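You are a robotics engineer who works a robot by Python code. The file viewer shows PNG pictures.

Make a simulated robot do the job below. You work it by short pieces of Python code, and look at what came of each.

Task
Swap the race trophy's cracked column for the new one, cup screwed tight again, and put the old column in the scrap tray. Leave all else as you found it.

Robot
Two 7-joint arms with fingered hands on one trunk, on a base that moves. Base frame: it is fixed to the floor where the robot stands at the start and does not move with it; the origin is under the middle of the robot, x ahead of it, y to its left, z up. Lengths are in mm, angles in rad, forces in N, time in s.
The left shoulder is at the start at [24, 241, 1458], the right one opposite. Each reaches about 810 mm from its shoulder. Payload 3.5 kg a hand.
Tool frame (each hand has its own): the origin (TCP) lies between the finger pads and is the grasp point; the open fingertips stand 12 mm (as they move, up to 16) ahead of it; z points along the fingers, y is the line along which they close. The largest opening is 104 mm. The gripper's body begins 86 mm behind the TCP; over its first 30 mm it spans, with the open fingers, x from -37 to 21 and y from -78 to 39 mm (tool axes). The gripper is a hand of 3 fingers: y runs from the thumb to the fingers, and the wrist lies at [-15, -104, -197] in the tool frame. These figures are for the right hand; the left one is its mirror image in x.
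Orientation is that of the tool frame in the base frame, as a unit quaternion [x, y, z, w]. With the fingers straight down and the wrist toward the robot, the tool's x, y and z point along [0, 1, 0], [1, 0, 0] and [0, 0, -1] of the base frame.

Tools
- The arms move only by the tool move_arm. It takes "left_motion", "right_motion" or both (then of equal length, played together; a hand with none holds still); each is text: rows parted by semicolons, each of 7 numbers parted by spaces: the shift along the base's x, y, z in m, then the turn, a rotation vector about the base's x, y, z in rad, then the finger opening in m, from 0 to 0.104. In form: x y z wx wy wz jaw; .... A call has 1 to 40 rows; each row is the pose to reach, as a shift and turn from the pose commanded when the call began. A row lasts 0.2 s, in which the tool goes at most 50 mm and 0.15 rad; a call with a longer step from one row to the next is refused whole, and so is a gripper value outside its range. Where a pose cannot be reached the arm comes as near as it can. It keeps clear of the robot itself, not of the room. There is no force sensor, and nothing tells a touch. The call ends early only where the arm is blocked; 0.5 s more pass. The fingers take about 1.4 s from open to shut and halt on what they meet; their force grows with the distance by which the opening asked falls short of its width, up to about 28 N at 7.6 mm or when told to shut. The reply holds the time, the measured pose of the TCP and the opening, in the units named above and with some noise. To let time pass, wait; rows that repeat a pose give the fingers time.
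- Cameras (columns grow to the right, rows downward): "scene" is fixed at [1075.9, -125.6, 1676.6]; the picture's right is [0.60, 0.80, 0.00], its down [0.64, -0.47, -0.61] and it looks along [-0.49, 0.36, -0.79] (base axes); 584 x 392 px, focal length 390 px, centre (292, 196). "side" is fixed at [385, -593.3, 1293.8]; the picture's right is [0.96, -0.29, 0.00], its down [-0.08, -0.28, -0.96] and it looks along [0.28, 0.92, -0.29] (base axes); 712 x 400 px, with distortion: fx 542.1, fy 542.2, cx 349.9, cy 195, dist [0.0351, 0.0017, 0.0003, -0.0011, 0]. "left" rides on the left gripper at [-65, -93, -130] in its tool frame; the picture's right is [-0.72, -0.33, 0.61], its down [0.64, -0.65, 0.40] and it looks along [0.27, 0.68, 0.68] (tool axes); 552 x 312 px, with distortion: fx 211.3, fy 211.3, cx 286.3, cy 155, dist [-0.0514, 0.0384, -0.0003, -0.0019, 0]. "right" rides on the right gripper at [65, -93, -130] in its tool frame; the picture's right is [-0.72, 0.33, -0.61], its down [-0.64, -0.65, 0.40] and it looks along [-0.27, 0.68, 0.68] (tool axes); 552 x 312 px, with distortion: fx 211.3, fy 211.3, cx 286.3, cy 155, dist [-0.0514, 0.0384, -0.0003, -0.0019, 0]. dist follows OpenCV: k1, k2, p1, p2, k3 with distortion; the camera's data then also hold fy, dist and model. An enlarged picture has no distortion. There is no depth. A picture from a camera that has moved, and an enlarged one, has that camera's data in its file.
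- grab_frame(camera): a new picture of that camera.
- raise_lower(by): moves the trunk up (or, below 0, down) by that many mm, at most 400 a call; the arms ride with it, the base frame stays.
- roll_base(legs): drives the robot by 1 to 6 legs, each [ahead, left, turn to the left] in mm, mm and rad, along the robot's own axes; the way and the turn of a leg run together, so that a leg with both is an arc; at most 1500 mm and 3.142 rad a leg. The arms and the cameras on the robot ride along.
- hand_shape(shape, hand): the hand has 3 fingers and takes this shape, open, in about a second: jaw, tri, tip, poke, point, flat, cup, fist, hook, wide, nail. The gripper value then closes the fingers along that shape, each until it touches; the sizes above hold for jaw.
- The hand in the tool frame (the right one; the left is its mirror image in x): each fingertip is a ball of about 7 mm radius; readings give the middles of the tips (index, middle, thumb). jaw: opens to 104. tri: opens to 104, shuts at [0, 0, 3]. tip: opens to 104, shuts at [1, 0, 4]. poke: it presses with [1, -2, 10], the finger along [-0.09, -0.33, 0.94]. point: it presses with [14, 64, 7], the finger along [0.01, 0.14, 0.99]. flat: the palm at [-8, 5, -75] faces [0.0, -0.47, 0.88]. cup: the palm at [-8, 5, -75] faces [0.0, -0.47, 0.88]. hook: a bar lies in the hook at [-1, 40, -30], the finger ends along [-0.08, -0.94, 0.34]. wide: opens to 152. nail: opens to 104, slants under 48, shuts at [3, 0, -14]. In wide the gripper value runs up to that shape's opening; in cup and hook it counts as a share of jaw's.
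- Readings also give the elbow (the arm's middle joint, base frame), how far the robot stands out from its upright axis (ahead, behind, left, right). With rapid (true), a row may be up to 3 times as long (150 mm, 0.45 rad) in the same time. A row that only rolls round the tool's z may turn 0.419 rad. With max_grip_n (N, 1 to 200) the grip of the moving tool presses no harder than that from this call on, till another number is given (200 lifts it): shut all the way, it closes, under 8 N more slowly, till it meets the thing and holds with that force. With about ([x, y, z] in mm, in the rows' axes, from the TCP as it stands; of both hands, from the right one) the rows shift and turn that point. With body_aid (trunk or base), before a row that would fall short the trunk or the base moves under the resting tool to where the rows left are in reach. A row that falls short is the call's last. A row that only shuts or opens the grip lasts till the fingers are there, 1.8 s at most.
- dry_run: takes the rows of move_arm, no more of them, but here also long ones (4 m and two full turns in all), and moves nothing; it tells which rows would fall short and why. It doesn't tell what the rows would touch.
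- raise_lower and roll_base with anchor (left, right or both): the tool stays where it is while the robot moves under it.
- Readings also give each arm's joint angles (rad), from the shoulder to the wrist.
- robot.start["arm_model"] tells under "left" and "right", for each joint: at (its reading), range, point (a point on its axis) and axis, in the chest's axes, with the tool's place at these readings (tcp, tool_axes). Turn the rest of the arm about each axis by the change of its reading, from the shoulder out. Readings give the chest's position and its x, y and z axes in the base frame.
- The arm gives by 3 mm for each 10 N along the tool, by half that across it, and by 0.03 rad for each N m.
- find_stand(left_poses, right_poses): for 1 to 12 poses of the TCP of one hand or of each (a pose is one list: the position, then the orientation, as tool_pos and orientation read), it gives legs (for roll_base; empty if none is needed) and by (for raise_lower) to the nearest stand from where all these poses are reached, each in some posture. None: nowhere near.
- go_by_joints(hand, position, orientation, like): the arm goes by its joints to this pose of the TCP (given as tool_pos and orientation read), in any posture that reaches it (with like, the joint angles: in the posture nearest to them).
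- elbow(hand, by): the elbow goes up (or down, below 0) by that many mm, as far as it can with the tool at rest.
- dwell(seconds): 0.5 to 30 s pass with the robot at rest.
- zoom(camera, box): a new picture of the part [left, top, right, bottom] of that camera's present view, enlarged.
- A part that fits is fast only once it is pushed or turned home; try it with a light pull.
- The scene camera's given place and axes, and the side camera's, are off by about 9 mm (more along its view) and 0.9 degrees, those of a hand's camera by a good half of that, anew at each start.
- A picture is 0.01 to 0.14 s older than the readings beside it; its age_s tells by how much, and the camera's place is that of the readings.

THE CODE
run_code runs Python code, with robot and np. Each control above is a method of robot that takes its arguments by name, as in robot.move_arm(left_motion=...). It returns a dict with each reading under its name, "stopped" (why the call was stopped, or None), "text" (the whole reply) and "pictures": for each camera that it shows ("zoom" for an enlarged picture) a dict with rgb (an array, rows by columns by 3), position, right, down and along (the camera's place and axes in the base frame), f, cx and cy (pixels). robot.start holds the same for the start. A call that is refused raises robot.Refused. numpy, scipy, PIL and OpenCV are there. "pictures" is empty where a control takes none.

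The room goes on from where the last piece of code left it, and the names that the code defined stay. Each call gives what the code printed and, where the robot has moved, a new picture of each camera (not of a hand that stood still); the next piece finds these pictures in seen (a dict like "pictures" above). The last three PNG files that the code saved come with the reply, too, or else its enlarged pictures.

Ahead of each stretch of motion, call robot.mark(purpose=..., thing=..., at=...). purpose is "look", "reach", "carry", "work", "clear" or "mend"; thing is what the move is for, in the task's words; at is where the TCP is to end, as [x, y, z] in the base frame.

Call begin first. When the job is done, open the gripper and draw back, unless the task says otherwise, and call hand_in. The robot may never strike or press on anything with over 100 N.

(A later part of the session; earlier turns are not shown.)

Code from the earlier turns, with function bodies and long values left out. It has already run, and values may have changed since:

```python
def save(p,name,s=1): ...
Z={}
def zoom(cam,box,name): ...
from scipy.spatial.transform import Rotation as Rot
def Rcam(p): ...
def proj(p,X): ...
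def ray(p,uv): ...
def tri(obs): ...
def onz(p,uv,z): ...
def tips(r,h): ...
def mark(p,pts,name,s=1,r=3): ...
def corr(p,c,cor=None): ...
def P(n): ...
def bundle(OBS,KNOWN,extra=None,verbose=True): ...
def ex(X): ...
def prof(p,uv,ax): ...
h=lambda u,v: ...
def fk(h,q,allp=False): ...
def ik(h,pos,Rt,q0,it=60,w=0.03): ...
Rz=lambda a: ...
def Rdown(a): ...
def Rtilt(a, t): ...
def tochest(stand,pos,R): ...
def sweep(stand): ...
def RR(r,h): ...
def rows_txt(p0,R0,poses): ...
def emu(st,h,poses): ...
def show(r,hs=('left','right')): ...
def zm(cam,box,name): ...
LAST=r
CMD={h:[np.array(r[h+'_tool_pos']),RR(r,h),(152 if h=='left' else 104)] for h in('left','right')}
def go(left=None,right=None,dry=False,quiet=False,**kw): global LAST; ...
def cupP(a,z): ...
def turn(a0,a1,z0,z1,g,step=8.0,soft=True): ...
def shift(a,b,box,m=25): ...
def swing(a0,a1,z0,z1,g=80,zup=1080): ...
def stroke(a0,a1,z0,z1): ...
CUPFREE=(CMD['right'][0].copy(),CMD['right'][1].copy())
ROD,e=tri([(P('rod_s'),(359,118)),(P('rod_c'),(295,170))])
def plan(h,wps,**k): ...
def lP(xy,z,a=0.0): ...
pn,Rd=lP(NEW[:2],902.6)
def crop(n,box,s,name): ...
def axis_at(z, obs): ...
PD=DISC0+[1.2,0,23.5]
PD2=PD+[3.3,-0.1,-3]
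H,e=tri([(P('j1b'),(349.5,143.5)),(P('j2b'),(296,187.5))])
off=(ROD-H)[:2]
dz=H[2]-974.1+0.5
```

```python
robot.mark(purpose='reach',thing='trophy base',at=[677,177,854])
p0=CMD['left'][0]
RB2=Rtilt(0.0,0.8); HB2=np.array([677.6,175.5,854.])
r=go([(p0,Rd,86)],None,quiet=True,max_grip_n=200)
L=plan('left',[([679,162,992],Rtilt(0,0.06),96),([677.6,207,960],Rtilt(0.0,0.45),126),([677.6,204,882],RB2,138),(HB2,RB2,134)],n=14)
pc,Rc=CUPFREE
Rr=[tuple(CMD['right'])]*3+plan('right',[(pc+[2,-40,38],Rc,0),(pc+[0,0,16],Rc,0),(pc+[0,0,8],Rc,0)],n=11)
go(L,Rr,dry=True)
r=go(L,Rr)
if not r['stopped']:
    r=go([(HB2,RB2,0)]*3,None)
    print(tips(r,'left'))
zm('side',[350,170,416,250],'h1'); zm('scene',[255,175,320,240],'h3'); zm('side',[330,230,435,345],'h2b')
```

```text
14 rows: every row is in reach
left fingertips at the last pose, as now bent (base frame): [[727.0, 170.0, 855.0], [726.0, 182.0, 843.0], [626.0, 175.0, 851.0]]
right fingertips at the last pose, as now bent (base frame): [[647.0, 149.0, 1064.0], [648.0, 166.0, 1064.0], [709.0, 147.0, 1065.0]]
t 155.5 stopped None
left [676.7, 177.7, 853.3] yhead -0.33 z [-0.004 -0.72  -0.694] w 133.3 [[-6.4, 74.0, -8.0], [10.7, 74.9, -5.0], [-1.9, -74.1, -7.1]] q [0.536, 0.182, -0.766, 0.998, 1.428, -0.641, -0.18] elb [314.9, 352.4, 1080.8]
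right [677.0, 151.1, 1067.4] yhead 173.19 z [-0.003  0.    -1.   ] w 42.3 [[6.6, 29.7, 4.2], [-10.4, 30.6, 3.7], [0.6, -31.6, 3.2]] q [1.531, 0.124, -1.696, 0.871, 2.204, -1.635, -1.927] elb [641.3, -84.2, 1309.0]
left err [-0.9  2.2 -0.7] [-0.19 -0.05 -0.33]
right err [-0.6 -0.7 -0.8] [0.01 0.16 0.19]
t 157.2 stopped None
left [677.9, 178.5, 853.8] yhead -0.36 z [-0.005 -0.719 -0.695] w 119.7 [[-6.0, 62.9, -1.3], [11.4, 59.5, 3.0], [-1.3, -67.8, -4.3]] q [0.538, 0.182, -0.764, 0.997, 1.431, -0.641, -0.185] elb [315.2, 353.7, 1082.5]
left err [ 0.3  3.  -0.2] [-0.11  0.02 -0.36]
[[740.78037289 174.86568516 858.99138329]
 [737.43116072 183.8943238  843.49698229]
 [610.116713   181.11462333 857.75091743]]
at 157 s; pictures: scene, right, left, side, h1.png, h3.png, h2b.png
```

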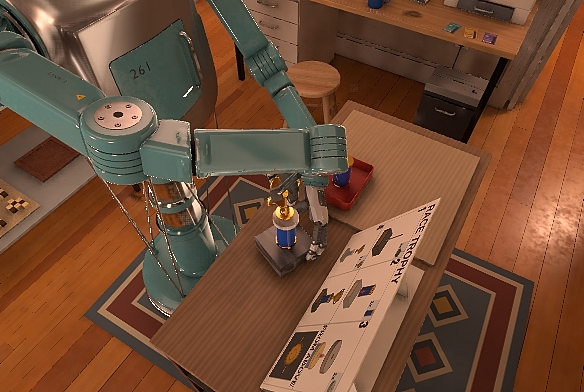

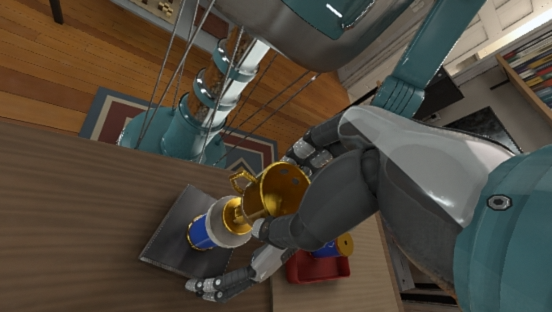

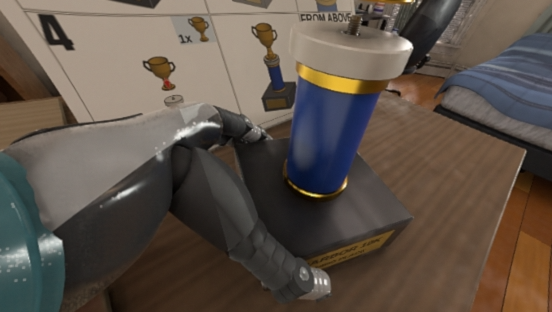

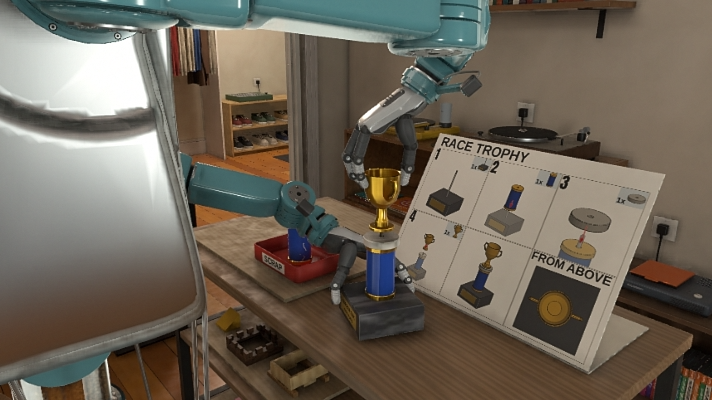

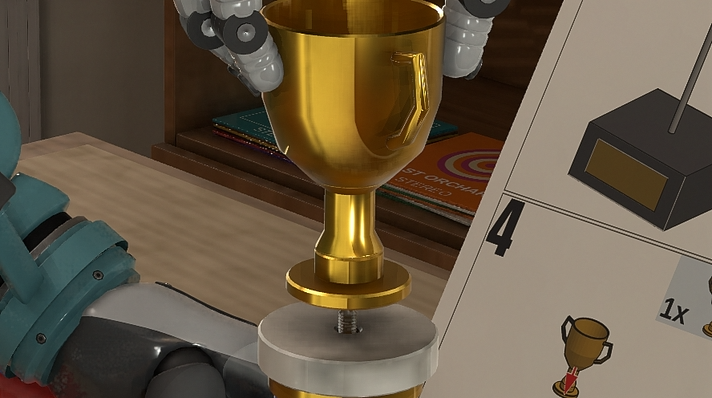

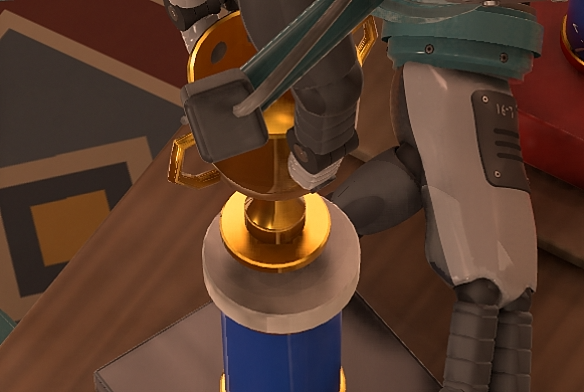

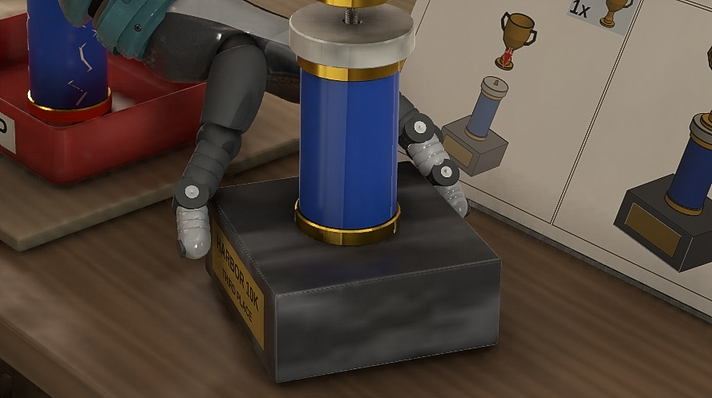

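```python
print('foot now',axis_at(0,[('h1',(349,282)),('h3',(275.5,228))]),'foot when free',axis_at(0,[('cupfree',(347.7,302)),('cupfree_sc',(280.5,236))]),'foot at start',axis_at(0,[('a1',(348.5,322)),('a3',(282.5,244))]),'rod',ROD, 'disc',axis_at(0,[('h1',(349,345)),('h3',(282,255))]))
print(shift('h2','h2b',(270,250,510,390)))
crop('h1',(270,240,430,350),5,'u1.png'); crop('h3',(195,170,370,335),4,'u2.png'); crop('cupfree_sc',(195,170,370,335),4,'u3.png')
```

```text
foot now [676.71246935 152.03785064] foot when free [677.13275433 153.88349431] foot at start [677.71528919 154.30375396] rod [676.9082253  153.33746853 981.50841932] disc [677.8906204  153.88250323]
(-0.11, -0.02, 0.98)
at 157 s; pictures: u1.png, u2.png, u3.png
```

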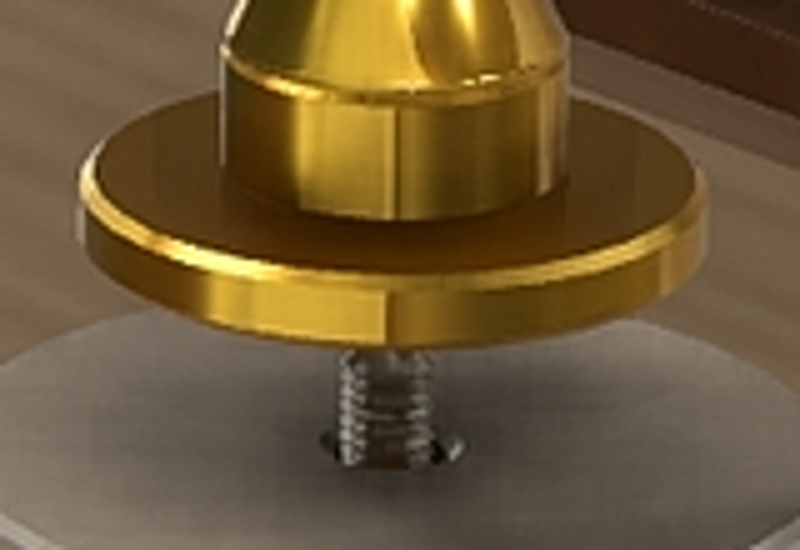

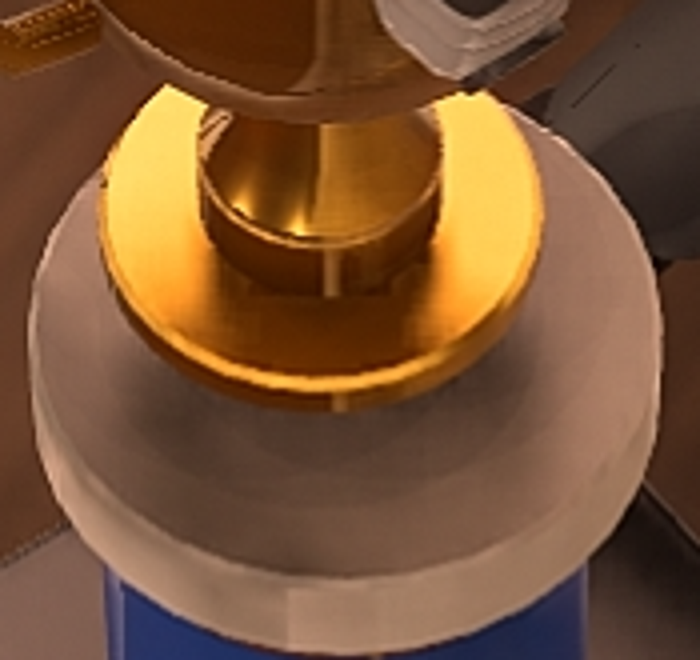

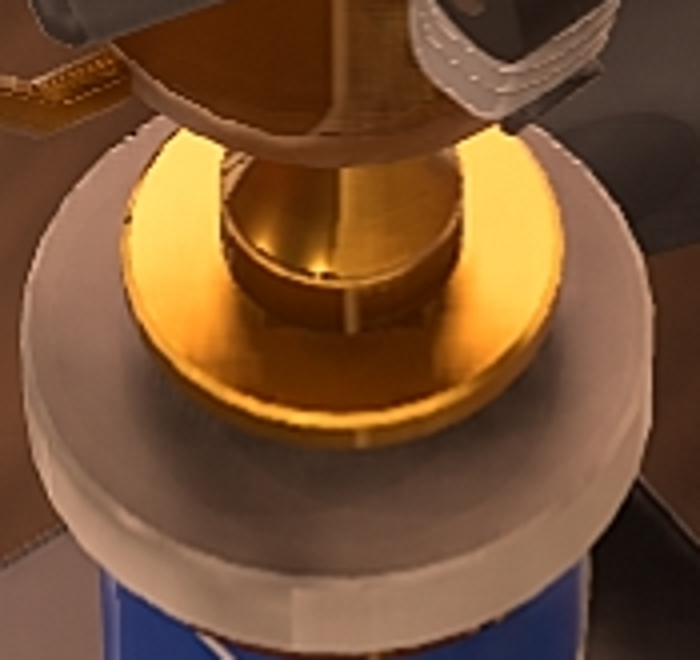

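```python
print('rise now',shift('a1','h1',(300,200,400,305),m=60))
robot.mark(purpose='carry',thing='cup',at=[677,153,1056])
xy=pc[:2]+[0.3,1.3]
r=go(None,[(np.r_[xy,z],Rc,0) for z in(1066,1063,1060,1057.5,1056)])
show(r,['left'])
zm('side',[350,170,416,250],'h1'); zm('scene',[255,175,320,240],'h3')
print('rise px',shift('a1','h1',(300,200,400,305),m=60))
```

```text
rise now (0.08, -40.29, 0.84)
t 158.8 stopped None
right [677.3, 152.1, 1057.4] yhead 173.35 z [-0.004  0.002 -1.   ] w 42.3 [[6.6, 29.7, 4.2], [-10.4, 30.6, 3.7], [1.9, -31.7, 3.6]] q [1.51, 0.108, -1.696, 0.84, 2.19, -1.634, -1.948] elb [636.9, -76.8, 1301.8]
right err [-0.6 -1.   1.4] [0.1  0.24 0.35]
t 158.8 stopped None
left [677.9, 179.6, 855.9] yhead -0.36 z [-0.005 -0.719 -0.695] w 114.6 [[-5.7, 61.0, 0.9], [11.3, 58.8, 4.4], [-2.8, -63.3, -1.3]] q [0.539, 0.182, -0.764, 0.995, 1.431, -0.642, -0.183] elb [316.3, 354.0, 1080.7]
rise px (-0.76, -10.82, 0.96)
at 159 s; pictures: scene, right, left, side, h1.png, h3.png
```

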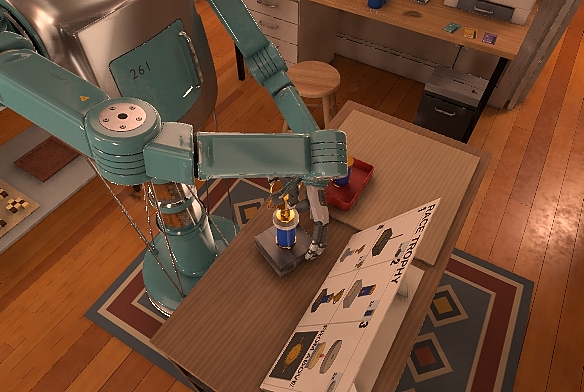

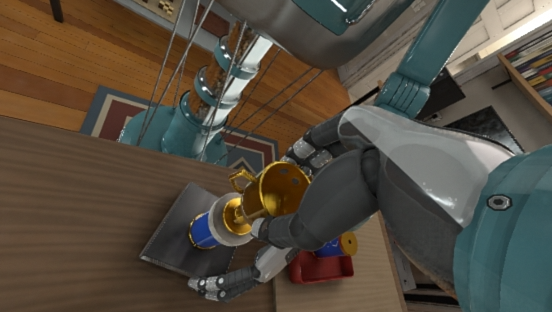

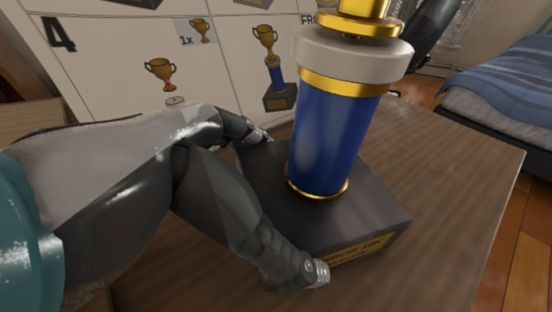

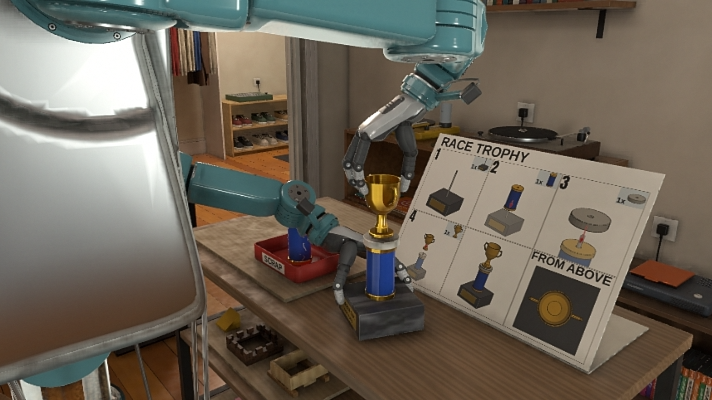

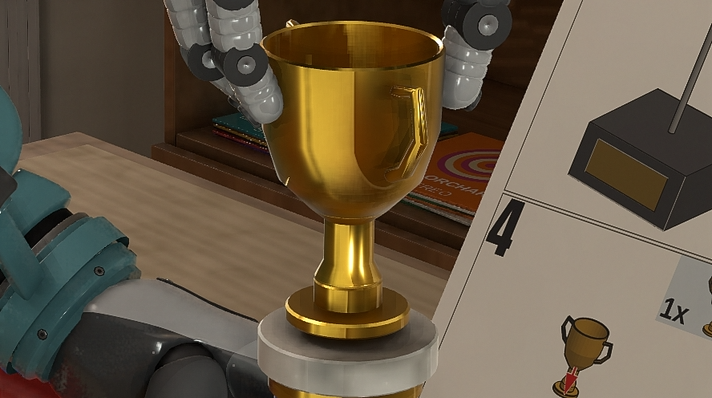

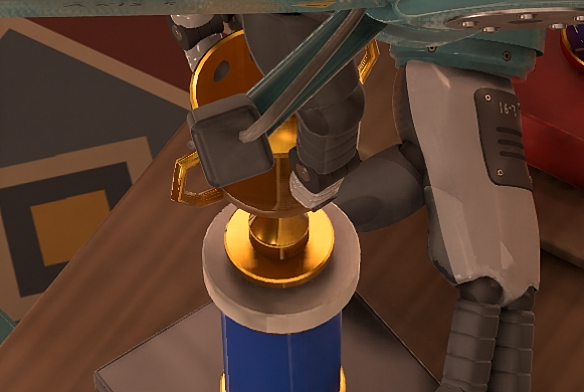

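```python
AXR=np.array([677.2,154.6]); OFF=np.array([-1.1,0.2])
print(cupP(173,1056)[0],CMD['right'][0],cupP(-9,1056)[0])
robot.mark(purpose='work',thing='cup',at=[677,154,1055])
r=go(None,turn(173,-9,1056,1055,0,step=8))
show(r,['left'])
zm('side',[350,170,416,250],'h1'); zm('scene',[255,175,320,240],'h3')
print('rise px',shift('a1','h1',(300,200,400,305),m=60))
```

```text
[ 677.46445295  152.68382536 1056.        ] [ 677.86621209  153.07760151 1056.        ] [ 677.37454024  154.91774407 1056.        ]
t 164.0 stopped None
right [679.1, 157.3, 1057.2] yhead -8.92 z [ 0.006  0.008 -1.   ] w 42.9 [[5.3, 29.4, 3.6], [-10.4, 30.6, 3.7], [-0.5, -31.8, 2.9]] q [1.642, 0.19, -1.869, 1.772, 0.984, -1.632, 2.182] elb [645.7, -101.4, 1335.2]
right err [1.7 2.4 2.2] [ 0.46 -0.36  0.08]
t 164.0 stopped None
left [678.3, 180.0, 856.2] yhead 0.04 z [-0.001 -0.717 -0.697] w 114.5 [[-7.5, 58.7, 1.3], [10.5, 57.6, 5.6], [-1.9, -61.8, -1.3]] q [0.545, 0.194, -0.784, 1.016, 1.422, -0.632, -0.148] elb [312.5, 356.4, 1081.1]
rise px (-0.79, -9.17, 0.96)
at 164 s; pictures: scene, right, side, h1.png, h3.png
```

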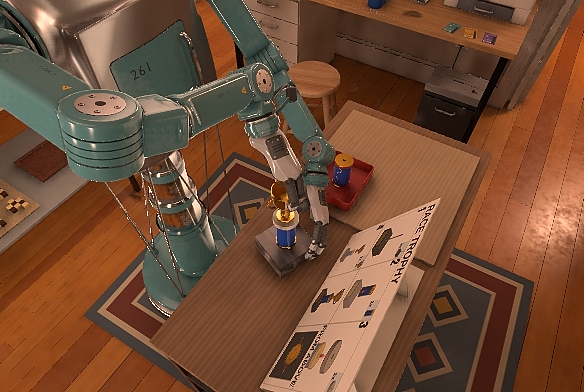

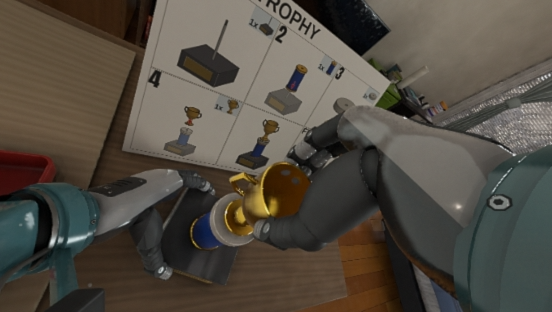

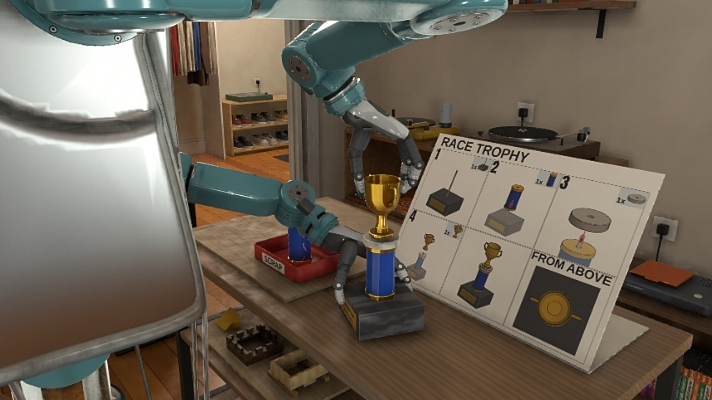

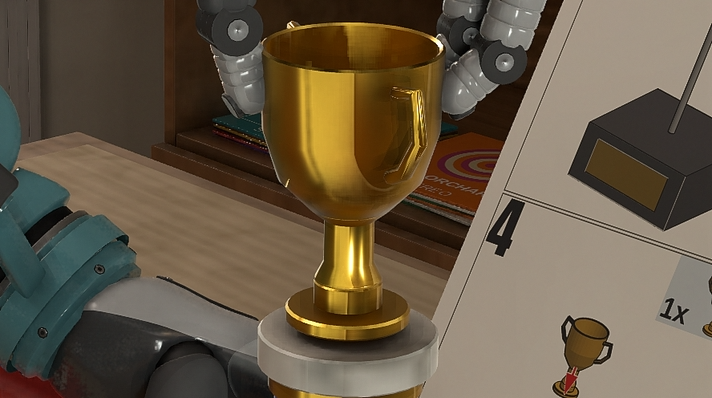

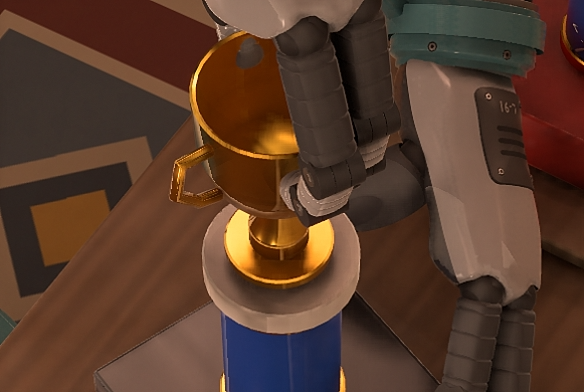

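```python
AXR=np.array([677.3,154.6]); OFF=np.array([-1.7,0.3])
def handle_angle():
    pass
rise=9.17; a_end=-9
for k in range(3):
    z0=1053.3+rise/2.95
    r=go(None,swing(a_end,176,CMD['right'][0][2],z0),quiet=True)
    if r['stopped']: break
    r=stroke(176,-10,z0,z0-0.8); a_end=-10
    s=shift('a1','h1',(300,200,400,305),m=40); d=-s[1]-rise; rise=-s[1]
    print('step',d)
    if r['stopped'] or not(-2.2<d<-0.6) or abs(s[0])>3: break
zm('scene',[255,175,320,240],'h3')
```

```text
t 175.2 stopped None
right [678.2, 155.6, 1055.6] yhead -9.98 z [ 0.     0.003 -1.   ] w 43.7 [[6.4, 31.0, 3.6], [-11.1, 32.1, 3.7], [0.2, -31.6, 3.1]] q [1.522, 0.206, -1.737, 1.759, 0.892, -1.751, 2.117] elb [648.7, -102.3, 1300.3]
right err [ 0.7  0.1 -0. ] [ 0.16 -0.01  0.02]
rise px (-0.93, -7.76, 0.97) disc (-0.4, 0.38, 0.87)
step -1.4100000000000001
t 186.5 stopped None
right [678.0, 155.1, 1055.3] yhead -10.14 z [ 0.003 -0.    -1.   ] w 43.0 [[6.0, 31.5, 3.4], [-10.9, 29.8, 4.1], [0.0, -33.5, 3.0]] q [1.496, 0.209, -1.716, 1.758, 0.867, -1.77, 2.103] elb [644.9, -109.2, 1293.9]
right err [ 0.5 -0.4  0.2] [-0.01 -0.16 -0.14]
rise px (-1.05, -6.13, 0.97) disc (-0.44, 0.42, 0.87)
step -1.63
t 197.3 stopped None
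right [677.5, 155.0, 1054.1] yhead -9.90 z [ 0.     0.003 -1.   ] w 43.8 [[7.1, 31.2, 3.3], [-11.0, 31.4, 3.6], [1.0, -31.6, 3.3]] q [1.463, 0.218, -1.688, 1.759, 0.834, -1.782, 2.082] elb [642.9, -110.8, 1288.3]
right err [ 0.  -0.5 -0.5] [ 0.16 -0.01  0.1 ]
rise px (-1.02, -4.69, 0.97) disc (-0.56, 1.0, 0.87)
step -1.4399999999999995
at 197 s; pictures: scene, side, h1.png, h3.png
```

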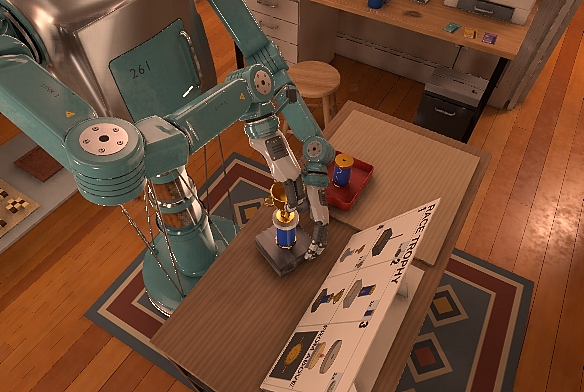

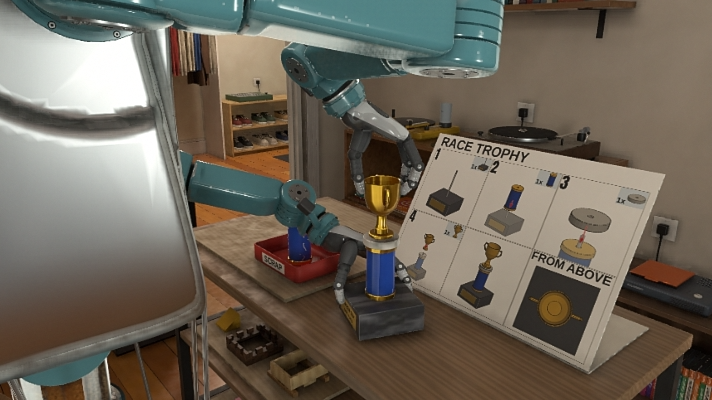

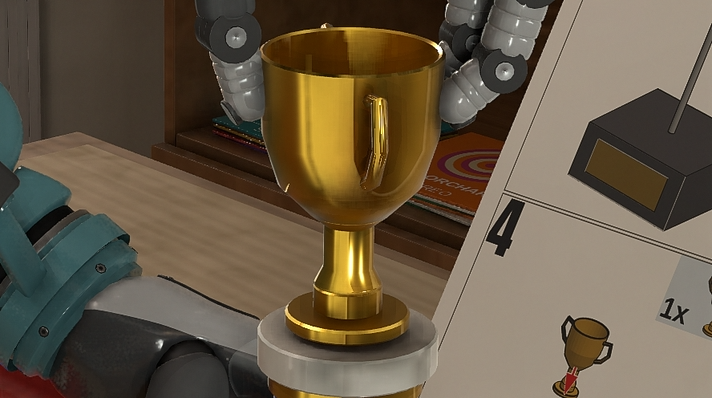

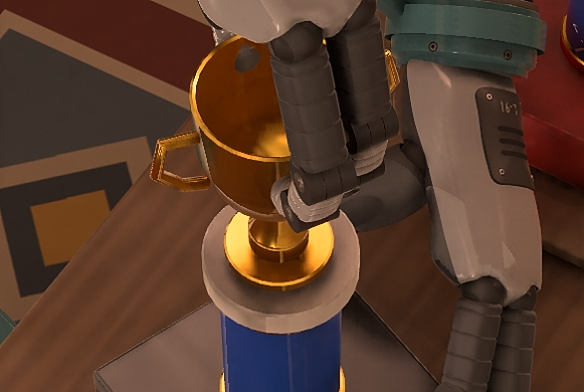

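```python
for k in range(3):
    z0=1053.3+max(rise,0)/2.95
    r=go(None,swing(-10,176,CMD['right'][0][2],z0),quiet=True)
    if r['stopped']: break
    r=stroke(176,-10,z0,z0-0.6)
    s=shift('a1','h1',(300,200,400,305),m=40); d=-s[1]-rise; rise=-s[1]
    lag=np.degrees(Rot.from_matrix(RR(r,'right')@CMD['right'][1].T).as_rotvec())[2]
    print('step',d,'lag',lag)
    if r['stopped'] or not(-2.2<d<-0.6) or abs(s[0])>3 or lag>0.6: break
zm('scene',[255,175,320,240],'h3'); zm('side',[330,230,435,345],'h2b'); print(shift('h2','h2b',(270,250,510,390)))
show(LAST,['left'])
```

```text
t 208.4 stopped None
right [678.8, 154.9, 1054.7] yhead -10.14 z [ 0.002  0.004 -1.   ] w 43.5 [[5.4, 29.8, 3.9], [-11.9, 31.1, 4.2], [-0.3, -32.2, 2.8]] q [1.436, 0.22, -1.651, 1.759, 0.808, -1.81, 2.061] elb [645.3, -110.0, 1281.4]
right err [ 1.3 -0.6  0.4] [ 0.24 -0.1  -0.14]
rise px (-1.11, -3.05, 0.98) disc (-0.57, 1.0, 0.88)
step -1.6400000000000006 lag -0.13949078478110075
t 219.5 stopped None
right [676.5, 155.7, 1053.7] yhead -9.98 z [-0.001  0.004 -1.   ] w 42.5 [[7.2, 31.0, 3.8], [-11.8, 31.9, 3.8], [0.0, -32.4, 2.8]] q [1.395, 0.222, -1.611, 1.759, 0.77, -1.833, 2.033] elb [640.9, -112.1, 1270.5]
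right err [-1.   0.2 -0. ] [0.25 0.06 0.02]
rise px (-1.13, -1.52, 0.98) disc (-0.57, 1.0, 0.88)
step -1.5299999999999998 lag 0.021915404893786853
t 230.3 stopped None
right [677.1, 156.4, 1052.7] yhead -10.39 z [ 0.004  0.001 -1.   ] w 43.0 [[6.0, 29.6, 3.6], [-11.5, 30.9, 4.5], [-0.3, -32.9, 2.7]] q [1.368, 0.216, -1.585, 1.749, 0.742, -1.857, 2.012] elb [640.0, -110.9, 1264.6]
right err [-0.4  0.9 -0.5] [ 0.06 -0.25 -0.39]
rise px (-1.2, -0.04, 0.99) disc (-0.59, 1.0, 0.88)
step -1.48 lag -0.3888571670006955
(0.46, 0.1, 0.96)
t 230.3 stopped None
left [678.5, 179.5, 855.3] yhead 0.09 z [-0.002 -0.719 -0.695] w 105.0 [[-6.6, 56.9, 2.5], [11.5, 57.3, 4.8], [-2.7, -62.6, -1.5]] q [0.548, 0.188, -0.785, 1.002, 1.431, -0.63, -0.157] elb [314.9, 358.8, 1085.2]
at 230 s; pictures: scene, left, side, h1.png, h3.png, h2b.png
```

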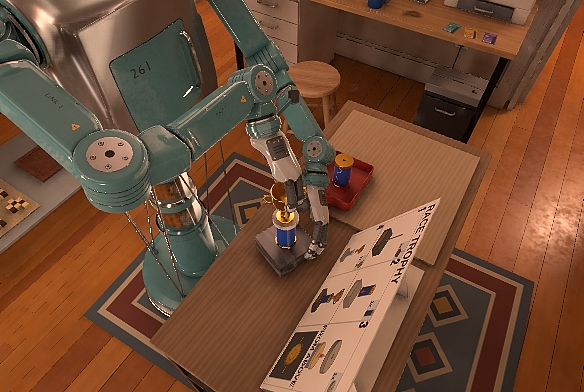

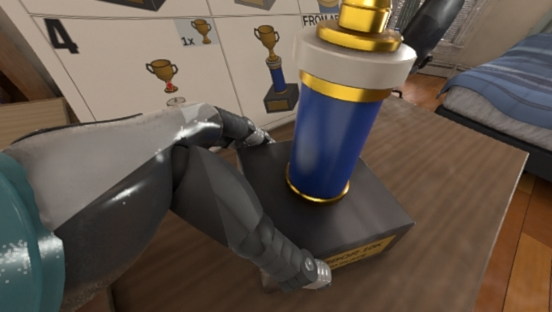

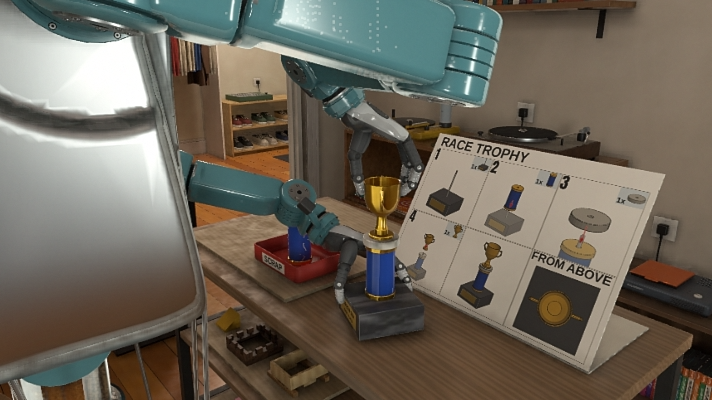

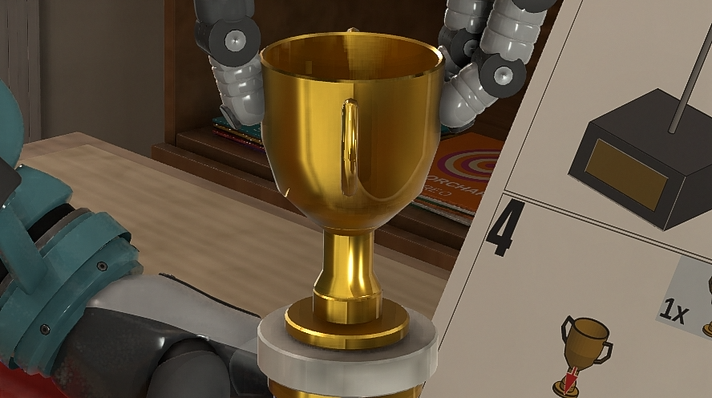

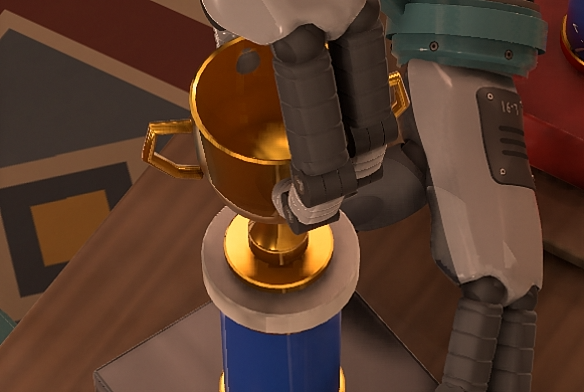

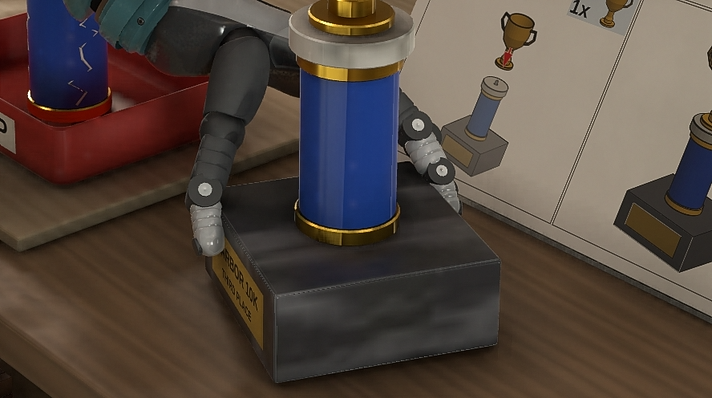

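```python
zm('left',[305,10,410,70],'gap1'); zm('side',[360,222,402,252],'gap2'); zm('right',[190,140,340,270],'gr1')
```

```text
at 230 s; pictures: gap1.png, gap2.png, gr1.png
```

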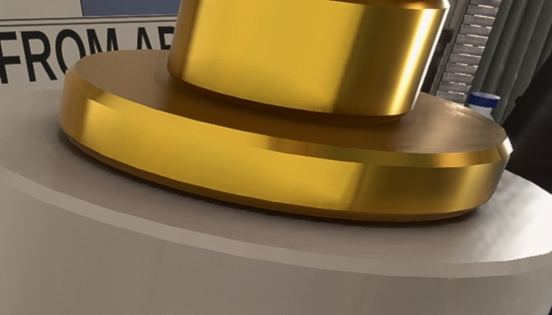

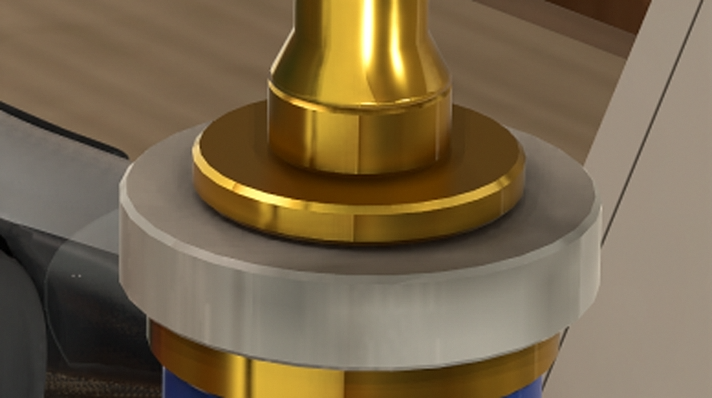

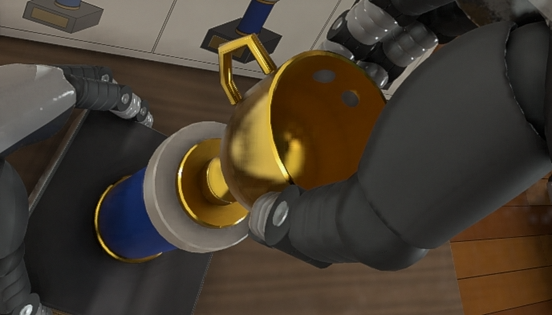

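```python
r=go(None,swing(-10,176,CMD['right'][0][2],1053.3),quiet=True)
r=go(None,[(*cupP(176,1053.3),0)])
zm('right',[190,140,340,270],'gr0')
r=go(None,turn(176,50,1053.3,1052.9,0,step=8))
zm('left',[305,10,410,70],'gap1b'); zm('right',[190,140,340,270],'gr1'); zm('side',[350,170,416,250],'h1')
print('handle shift in hand',shift('gr0','gr1',(195,25,280,110)),'rise',shift('a1','h1',(300,200,400,305)),'gap',shift('gap1','gap1b',(60,60,500,200),m=20))
show(r,['left'])
```

```text
t 236.6 stopped None
right [677.5, 151.3, 1054.0] yhead 176.03 z [-0.001  0.001 -1.   ] w 44.9 [[6.9, 31.3, 4.1], [-10.5, 31.4, 4.3], [-0.8, -32.9, 2.9]] q [1.454, 0.089, -1.571, 0.803, 2.059, -1.709, -1.97] elb [630.8, -73.9, 1288.3]
right err [-0.2 -0.8  0.7] [0.08 0.08 0.03]
t 240.4 stopped None
right [676.6, 154.3, 1053.8] yhead 50.12 z [ 0.003  0.001 -1.   ] w 43.1 [[6.9, 31.3, 4.1], [-11.2, 30.0, 4.2], [-1.5, -33.1, 2.9]] q [1.517, 0.543, -1.756, 1.944, 0.808, -1.04, 1.141] elb [654.8, -205.4, 1310.1]
right err [ 0.6 -0.4  0.9] [ 0.07 -0.15  0.12]
handle shift in hand (-1.25, 1.7, 0.24) rise (-1.29, 0.95, 0.98) gap (-2.79, 6.1, 0.95)
t 240.4 stopped None
left [678.5, 179.4, 855.4] yhead 0.09 z [-0.002 -0.719 -0.695] w 105.0 [[-6.6, 56.9, 2.5], [11.5, 57.3, 4.8], [-2.7, -62.6, -1.5]] q [0.548, 0.187, -0.784, 0.993, 1.436, -0.63, -0.166] elb [316.3, 355.6, 1087.3]
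at 240 s; pictures: scene, right, side, gap1b.png, gr1.png, h1.png
```

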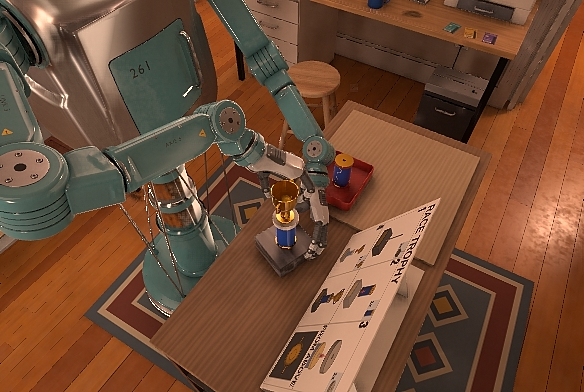

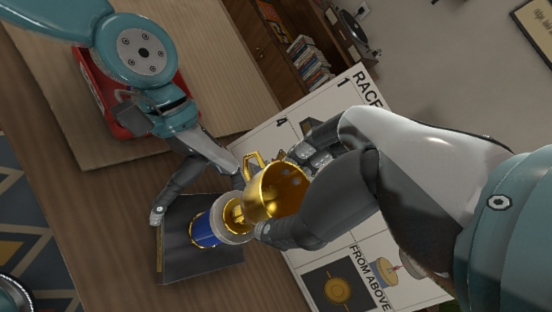

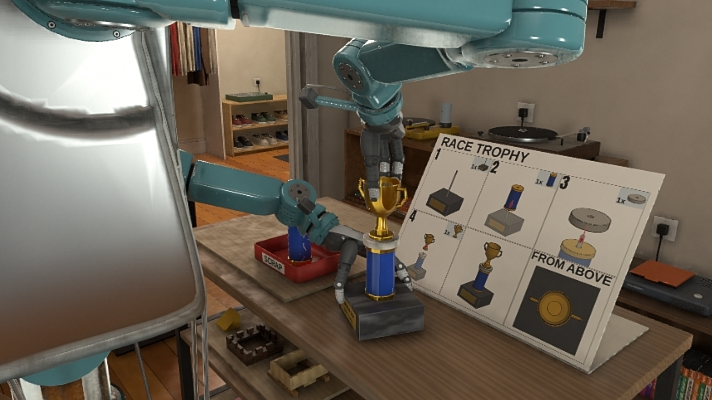

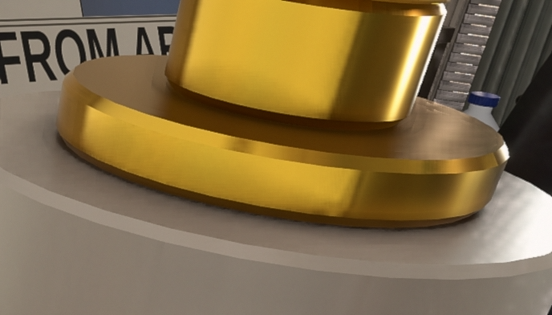

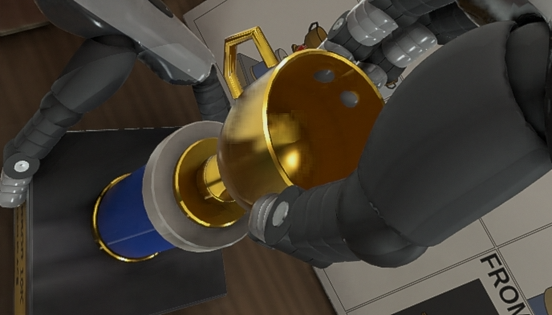

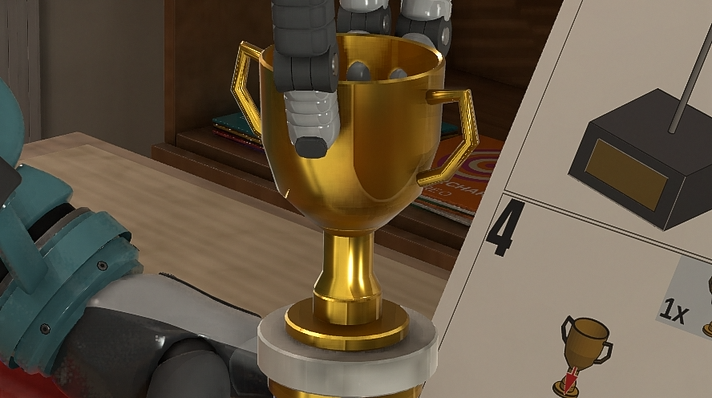

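```python
Z['gr0']=Z['gr1']
r=go(None,turn(50,12,1052.9,1052.8,0,step=6))
zm('left',[305,10,410,70],'gap1c'); zm('right',[190,140,340,270],'gr2'); zm('side',[350,170,416,250],'h1')
print('rise',shift('a1','h1',(300,200,400,305)),'gap',shift('gap1','gap1c',(60,60,500,200),m=20))
show(r,['left'])
```

```text
t 242.2 stopped None
right [677.5, 154.7, 1054.0] yhead 12.09 z [ 0.004 -0.001 -1.   ] w 42.7 [[6.9, 31.3, 4.1], [-11.2, 30.0, 4.2], [0.0, -33.7, 3.4]] q [1.47, 0.346, -1.698, 1.894, 0.742, -1.569, 1.772] elb [654.2, -147.6, 1289.8]
right err [ 0.6 -0.7  1.2] [-0.06 -0.25  0.09]
rise (-1.26, 1.25, 0.97) gap (-1.3, 8.46, 0.95)
t 242.2 stopped None
left [678.6, 179.5, 855.4] yhead 0.05 z [-0.003 -0.718 -0.696] w 105.0 [[-6.6, 56.9, 2.5], [11.5, 57.3, 4.8], [-2.7, -62.6, -1.5]] q [0.548, 0.192, -0.787, 1.009, 1.428, -0.632, -0.147] elb [315.5, 358.2, 1083.8]
at 242 s; pictures: scene, right, side, gap1c.png, gr2.png, h1.png
```

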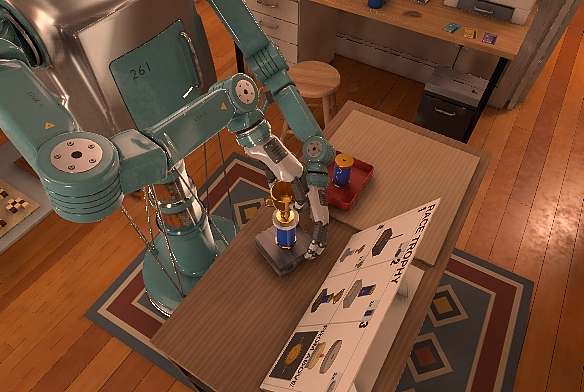

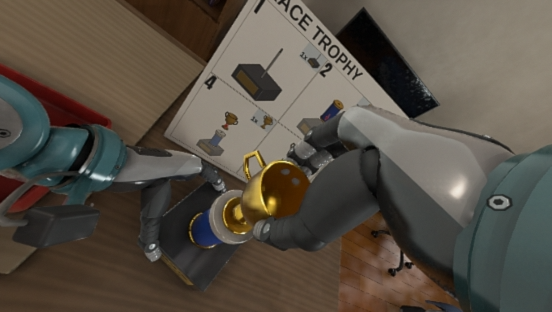

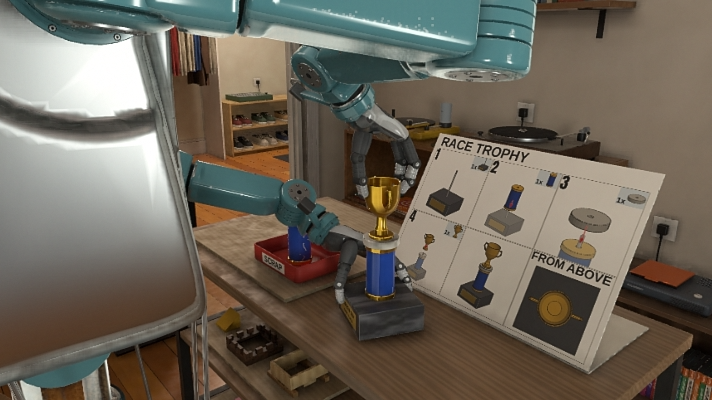

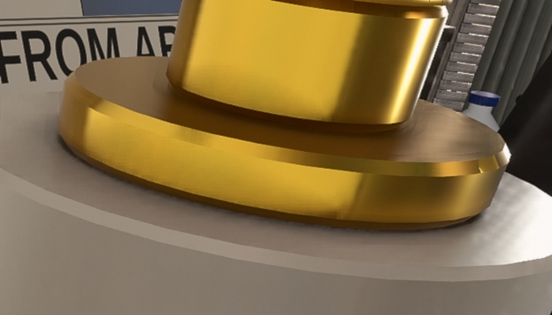

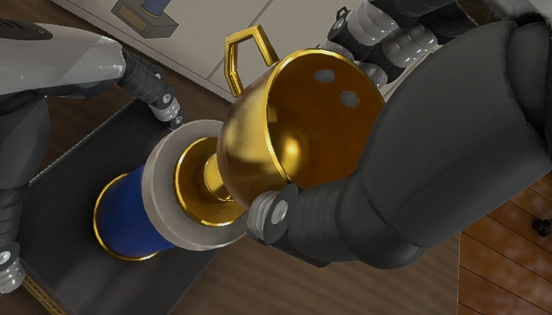

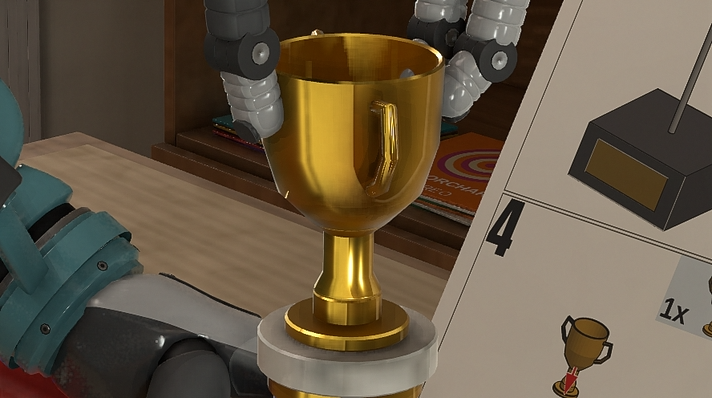

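```python
r=go(None,turn(12,-12,1052.8,1052.8,0,step=5))
zm('left',[305,10,410,70],'gap1d'); zm('right',[190,140,340,270],'gr3'); zm('side',[350,170,416,250],'h1')
print('rise',shift('a1','h1',(300,200,400,305)),'gap',shift('gap1','gap1d',(60,60,500,200),m=20))
show(r,['left'])
```

```text
t 243.7 stopped None
right [678.0, 154.5, 1053.9] yhead -11.61 z [ 0.007 -0.002 -1.   ] w 42.7 [[6.9, 31.3, 4.1], [-11.2, 30.0, 4.2], [0.0, -33.7, 3.4]] q [1.422, 0.208, -1.644, 1.744, 0.803, -1.831, 2.077] elb [641.4, -109.9, 1275.0]
right err [ 0.4 -1.   1.1] [-0.12 -0.39  0.39]
rise (-1.23, 1.5, 0.97) gap (-3.4, 9.26, 0.95)
t 243.7 stopped None
left [678.5, 179.5, 855.5] yhead 0.05 z [-0.003 -0.718 -0.696] w 105.0 [[-6.6, 56.9, 2.5], [11.5, 57.3, 4.8], [-2.7, -62.6, -1.5]] q [0.548, 0.19, -0.785, 1.002, 1.431, -0.632, -0.155] elb [317.3, 357.8, 1082.8]
at 244 s; pictures: scene, right, side, gap1d.png, gr3.png, h1.png
```

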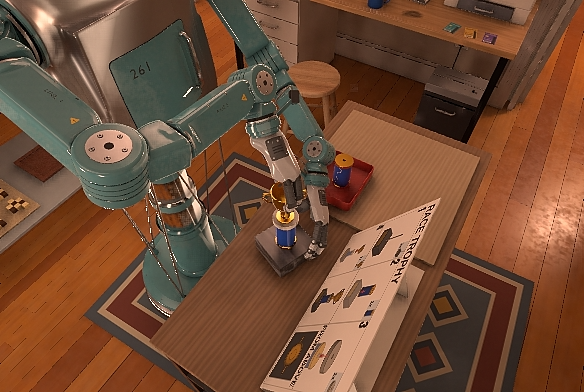

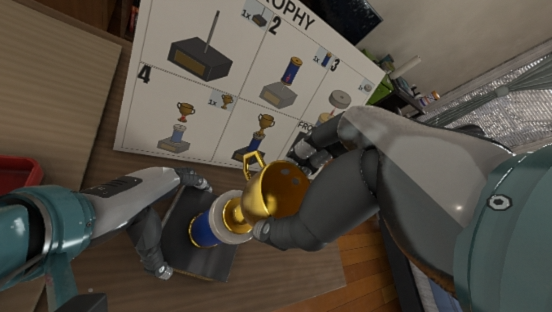

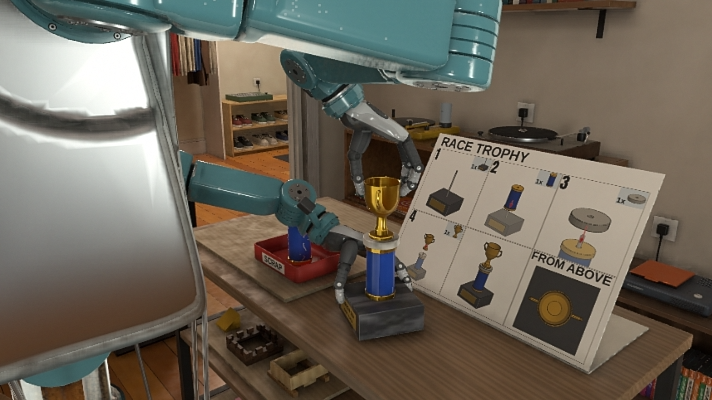

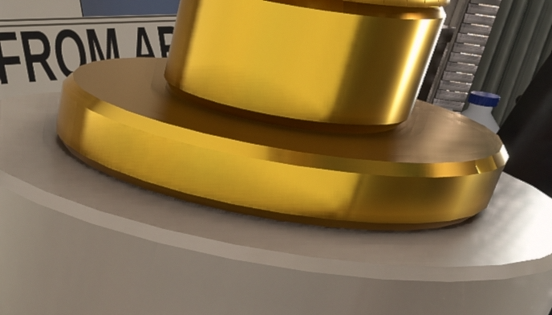

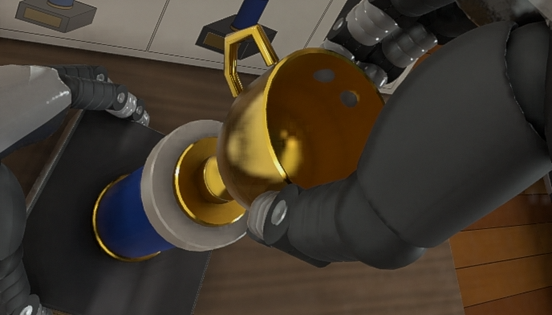

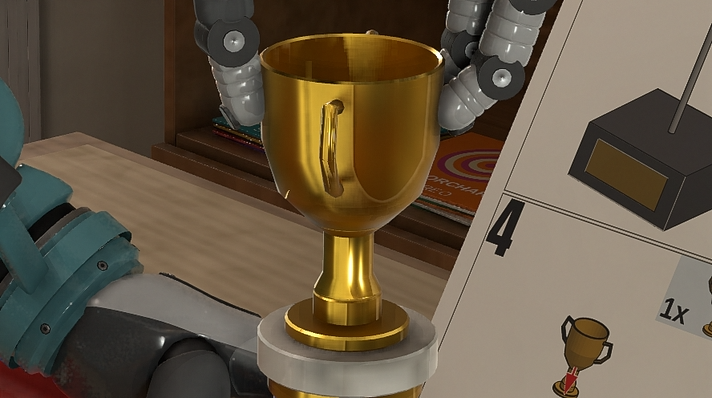

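```python
go(None,turn(-12,-60,1052.8,1052.8,0,step=5),dry=True)
def tighten(a0,a1,tag):
    r=go(None,turn(a0,a1,1052.8,1052.8,0,step=5))
    zm('right',[190,140,340,270],'gr'+tag); zm('side',[330,230,435,345],'h2b'); zm('side',[350,170,416,250],'h1')
    print('rise',shift('a1','h1',(300,200,400,305)),'base',shift('h2','h2b',(270,250,510,390)))
    show(r,['left']); return r
r=tighten(-12,-27,'4')
```

```text
11 rows: every row is in reach
right fingertips at the last pose, as now bent (base frame): [[699.0, 131.0, 1048.0], [684.0, 123.0, 1048.0], [662.0, 183.0, 1049.0]]
t 244.9 stopped None
right [678.3, 154.9, 1052.8] yhead -26.81 z [ 0.004 -0.002 -1.   ] w 42.2 [[6.8, 31.2, 3.8], [-11.9, 30.4, 4.2], [-2.3, -33.4, 2.6]] q [1.497, 0.115, -1.717, 1.611, 0.977, -1.878, 2.32] elb [635.2, -79.5, 1297.5]
right err [ 0.3 -0.6  0. ] [-0.14 -0.22  0.18]
rise (-1.3, 1.63, 0.97) base (0.47, 0.11, 0.95)
t 244.9 stopped None
left [678.6, 179.4, 855.5] yhead 0.05 z [-0.003 -0.718 -0.696] w 105.0 [[-6.6, 56.9, 2.5], [11.5, 57.3, 4.8], [-2.7, -62.6, -1.5]] q [0.548, 0.192, -0.787, 1.011, 1.426, -0.632, -0.147] elb [314.7, 358.2, 1081.7]
at 245 s; pictures: scene, right, side, gr4.png, h2b.png, h1.png
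```

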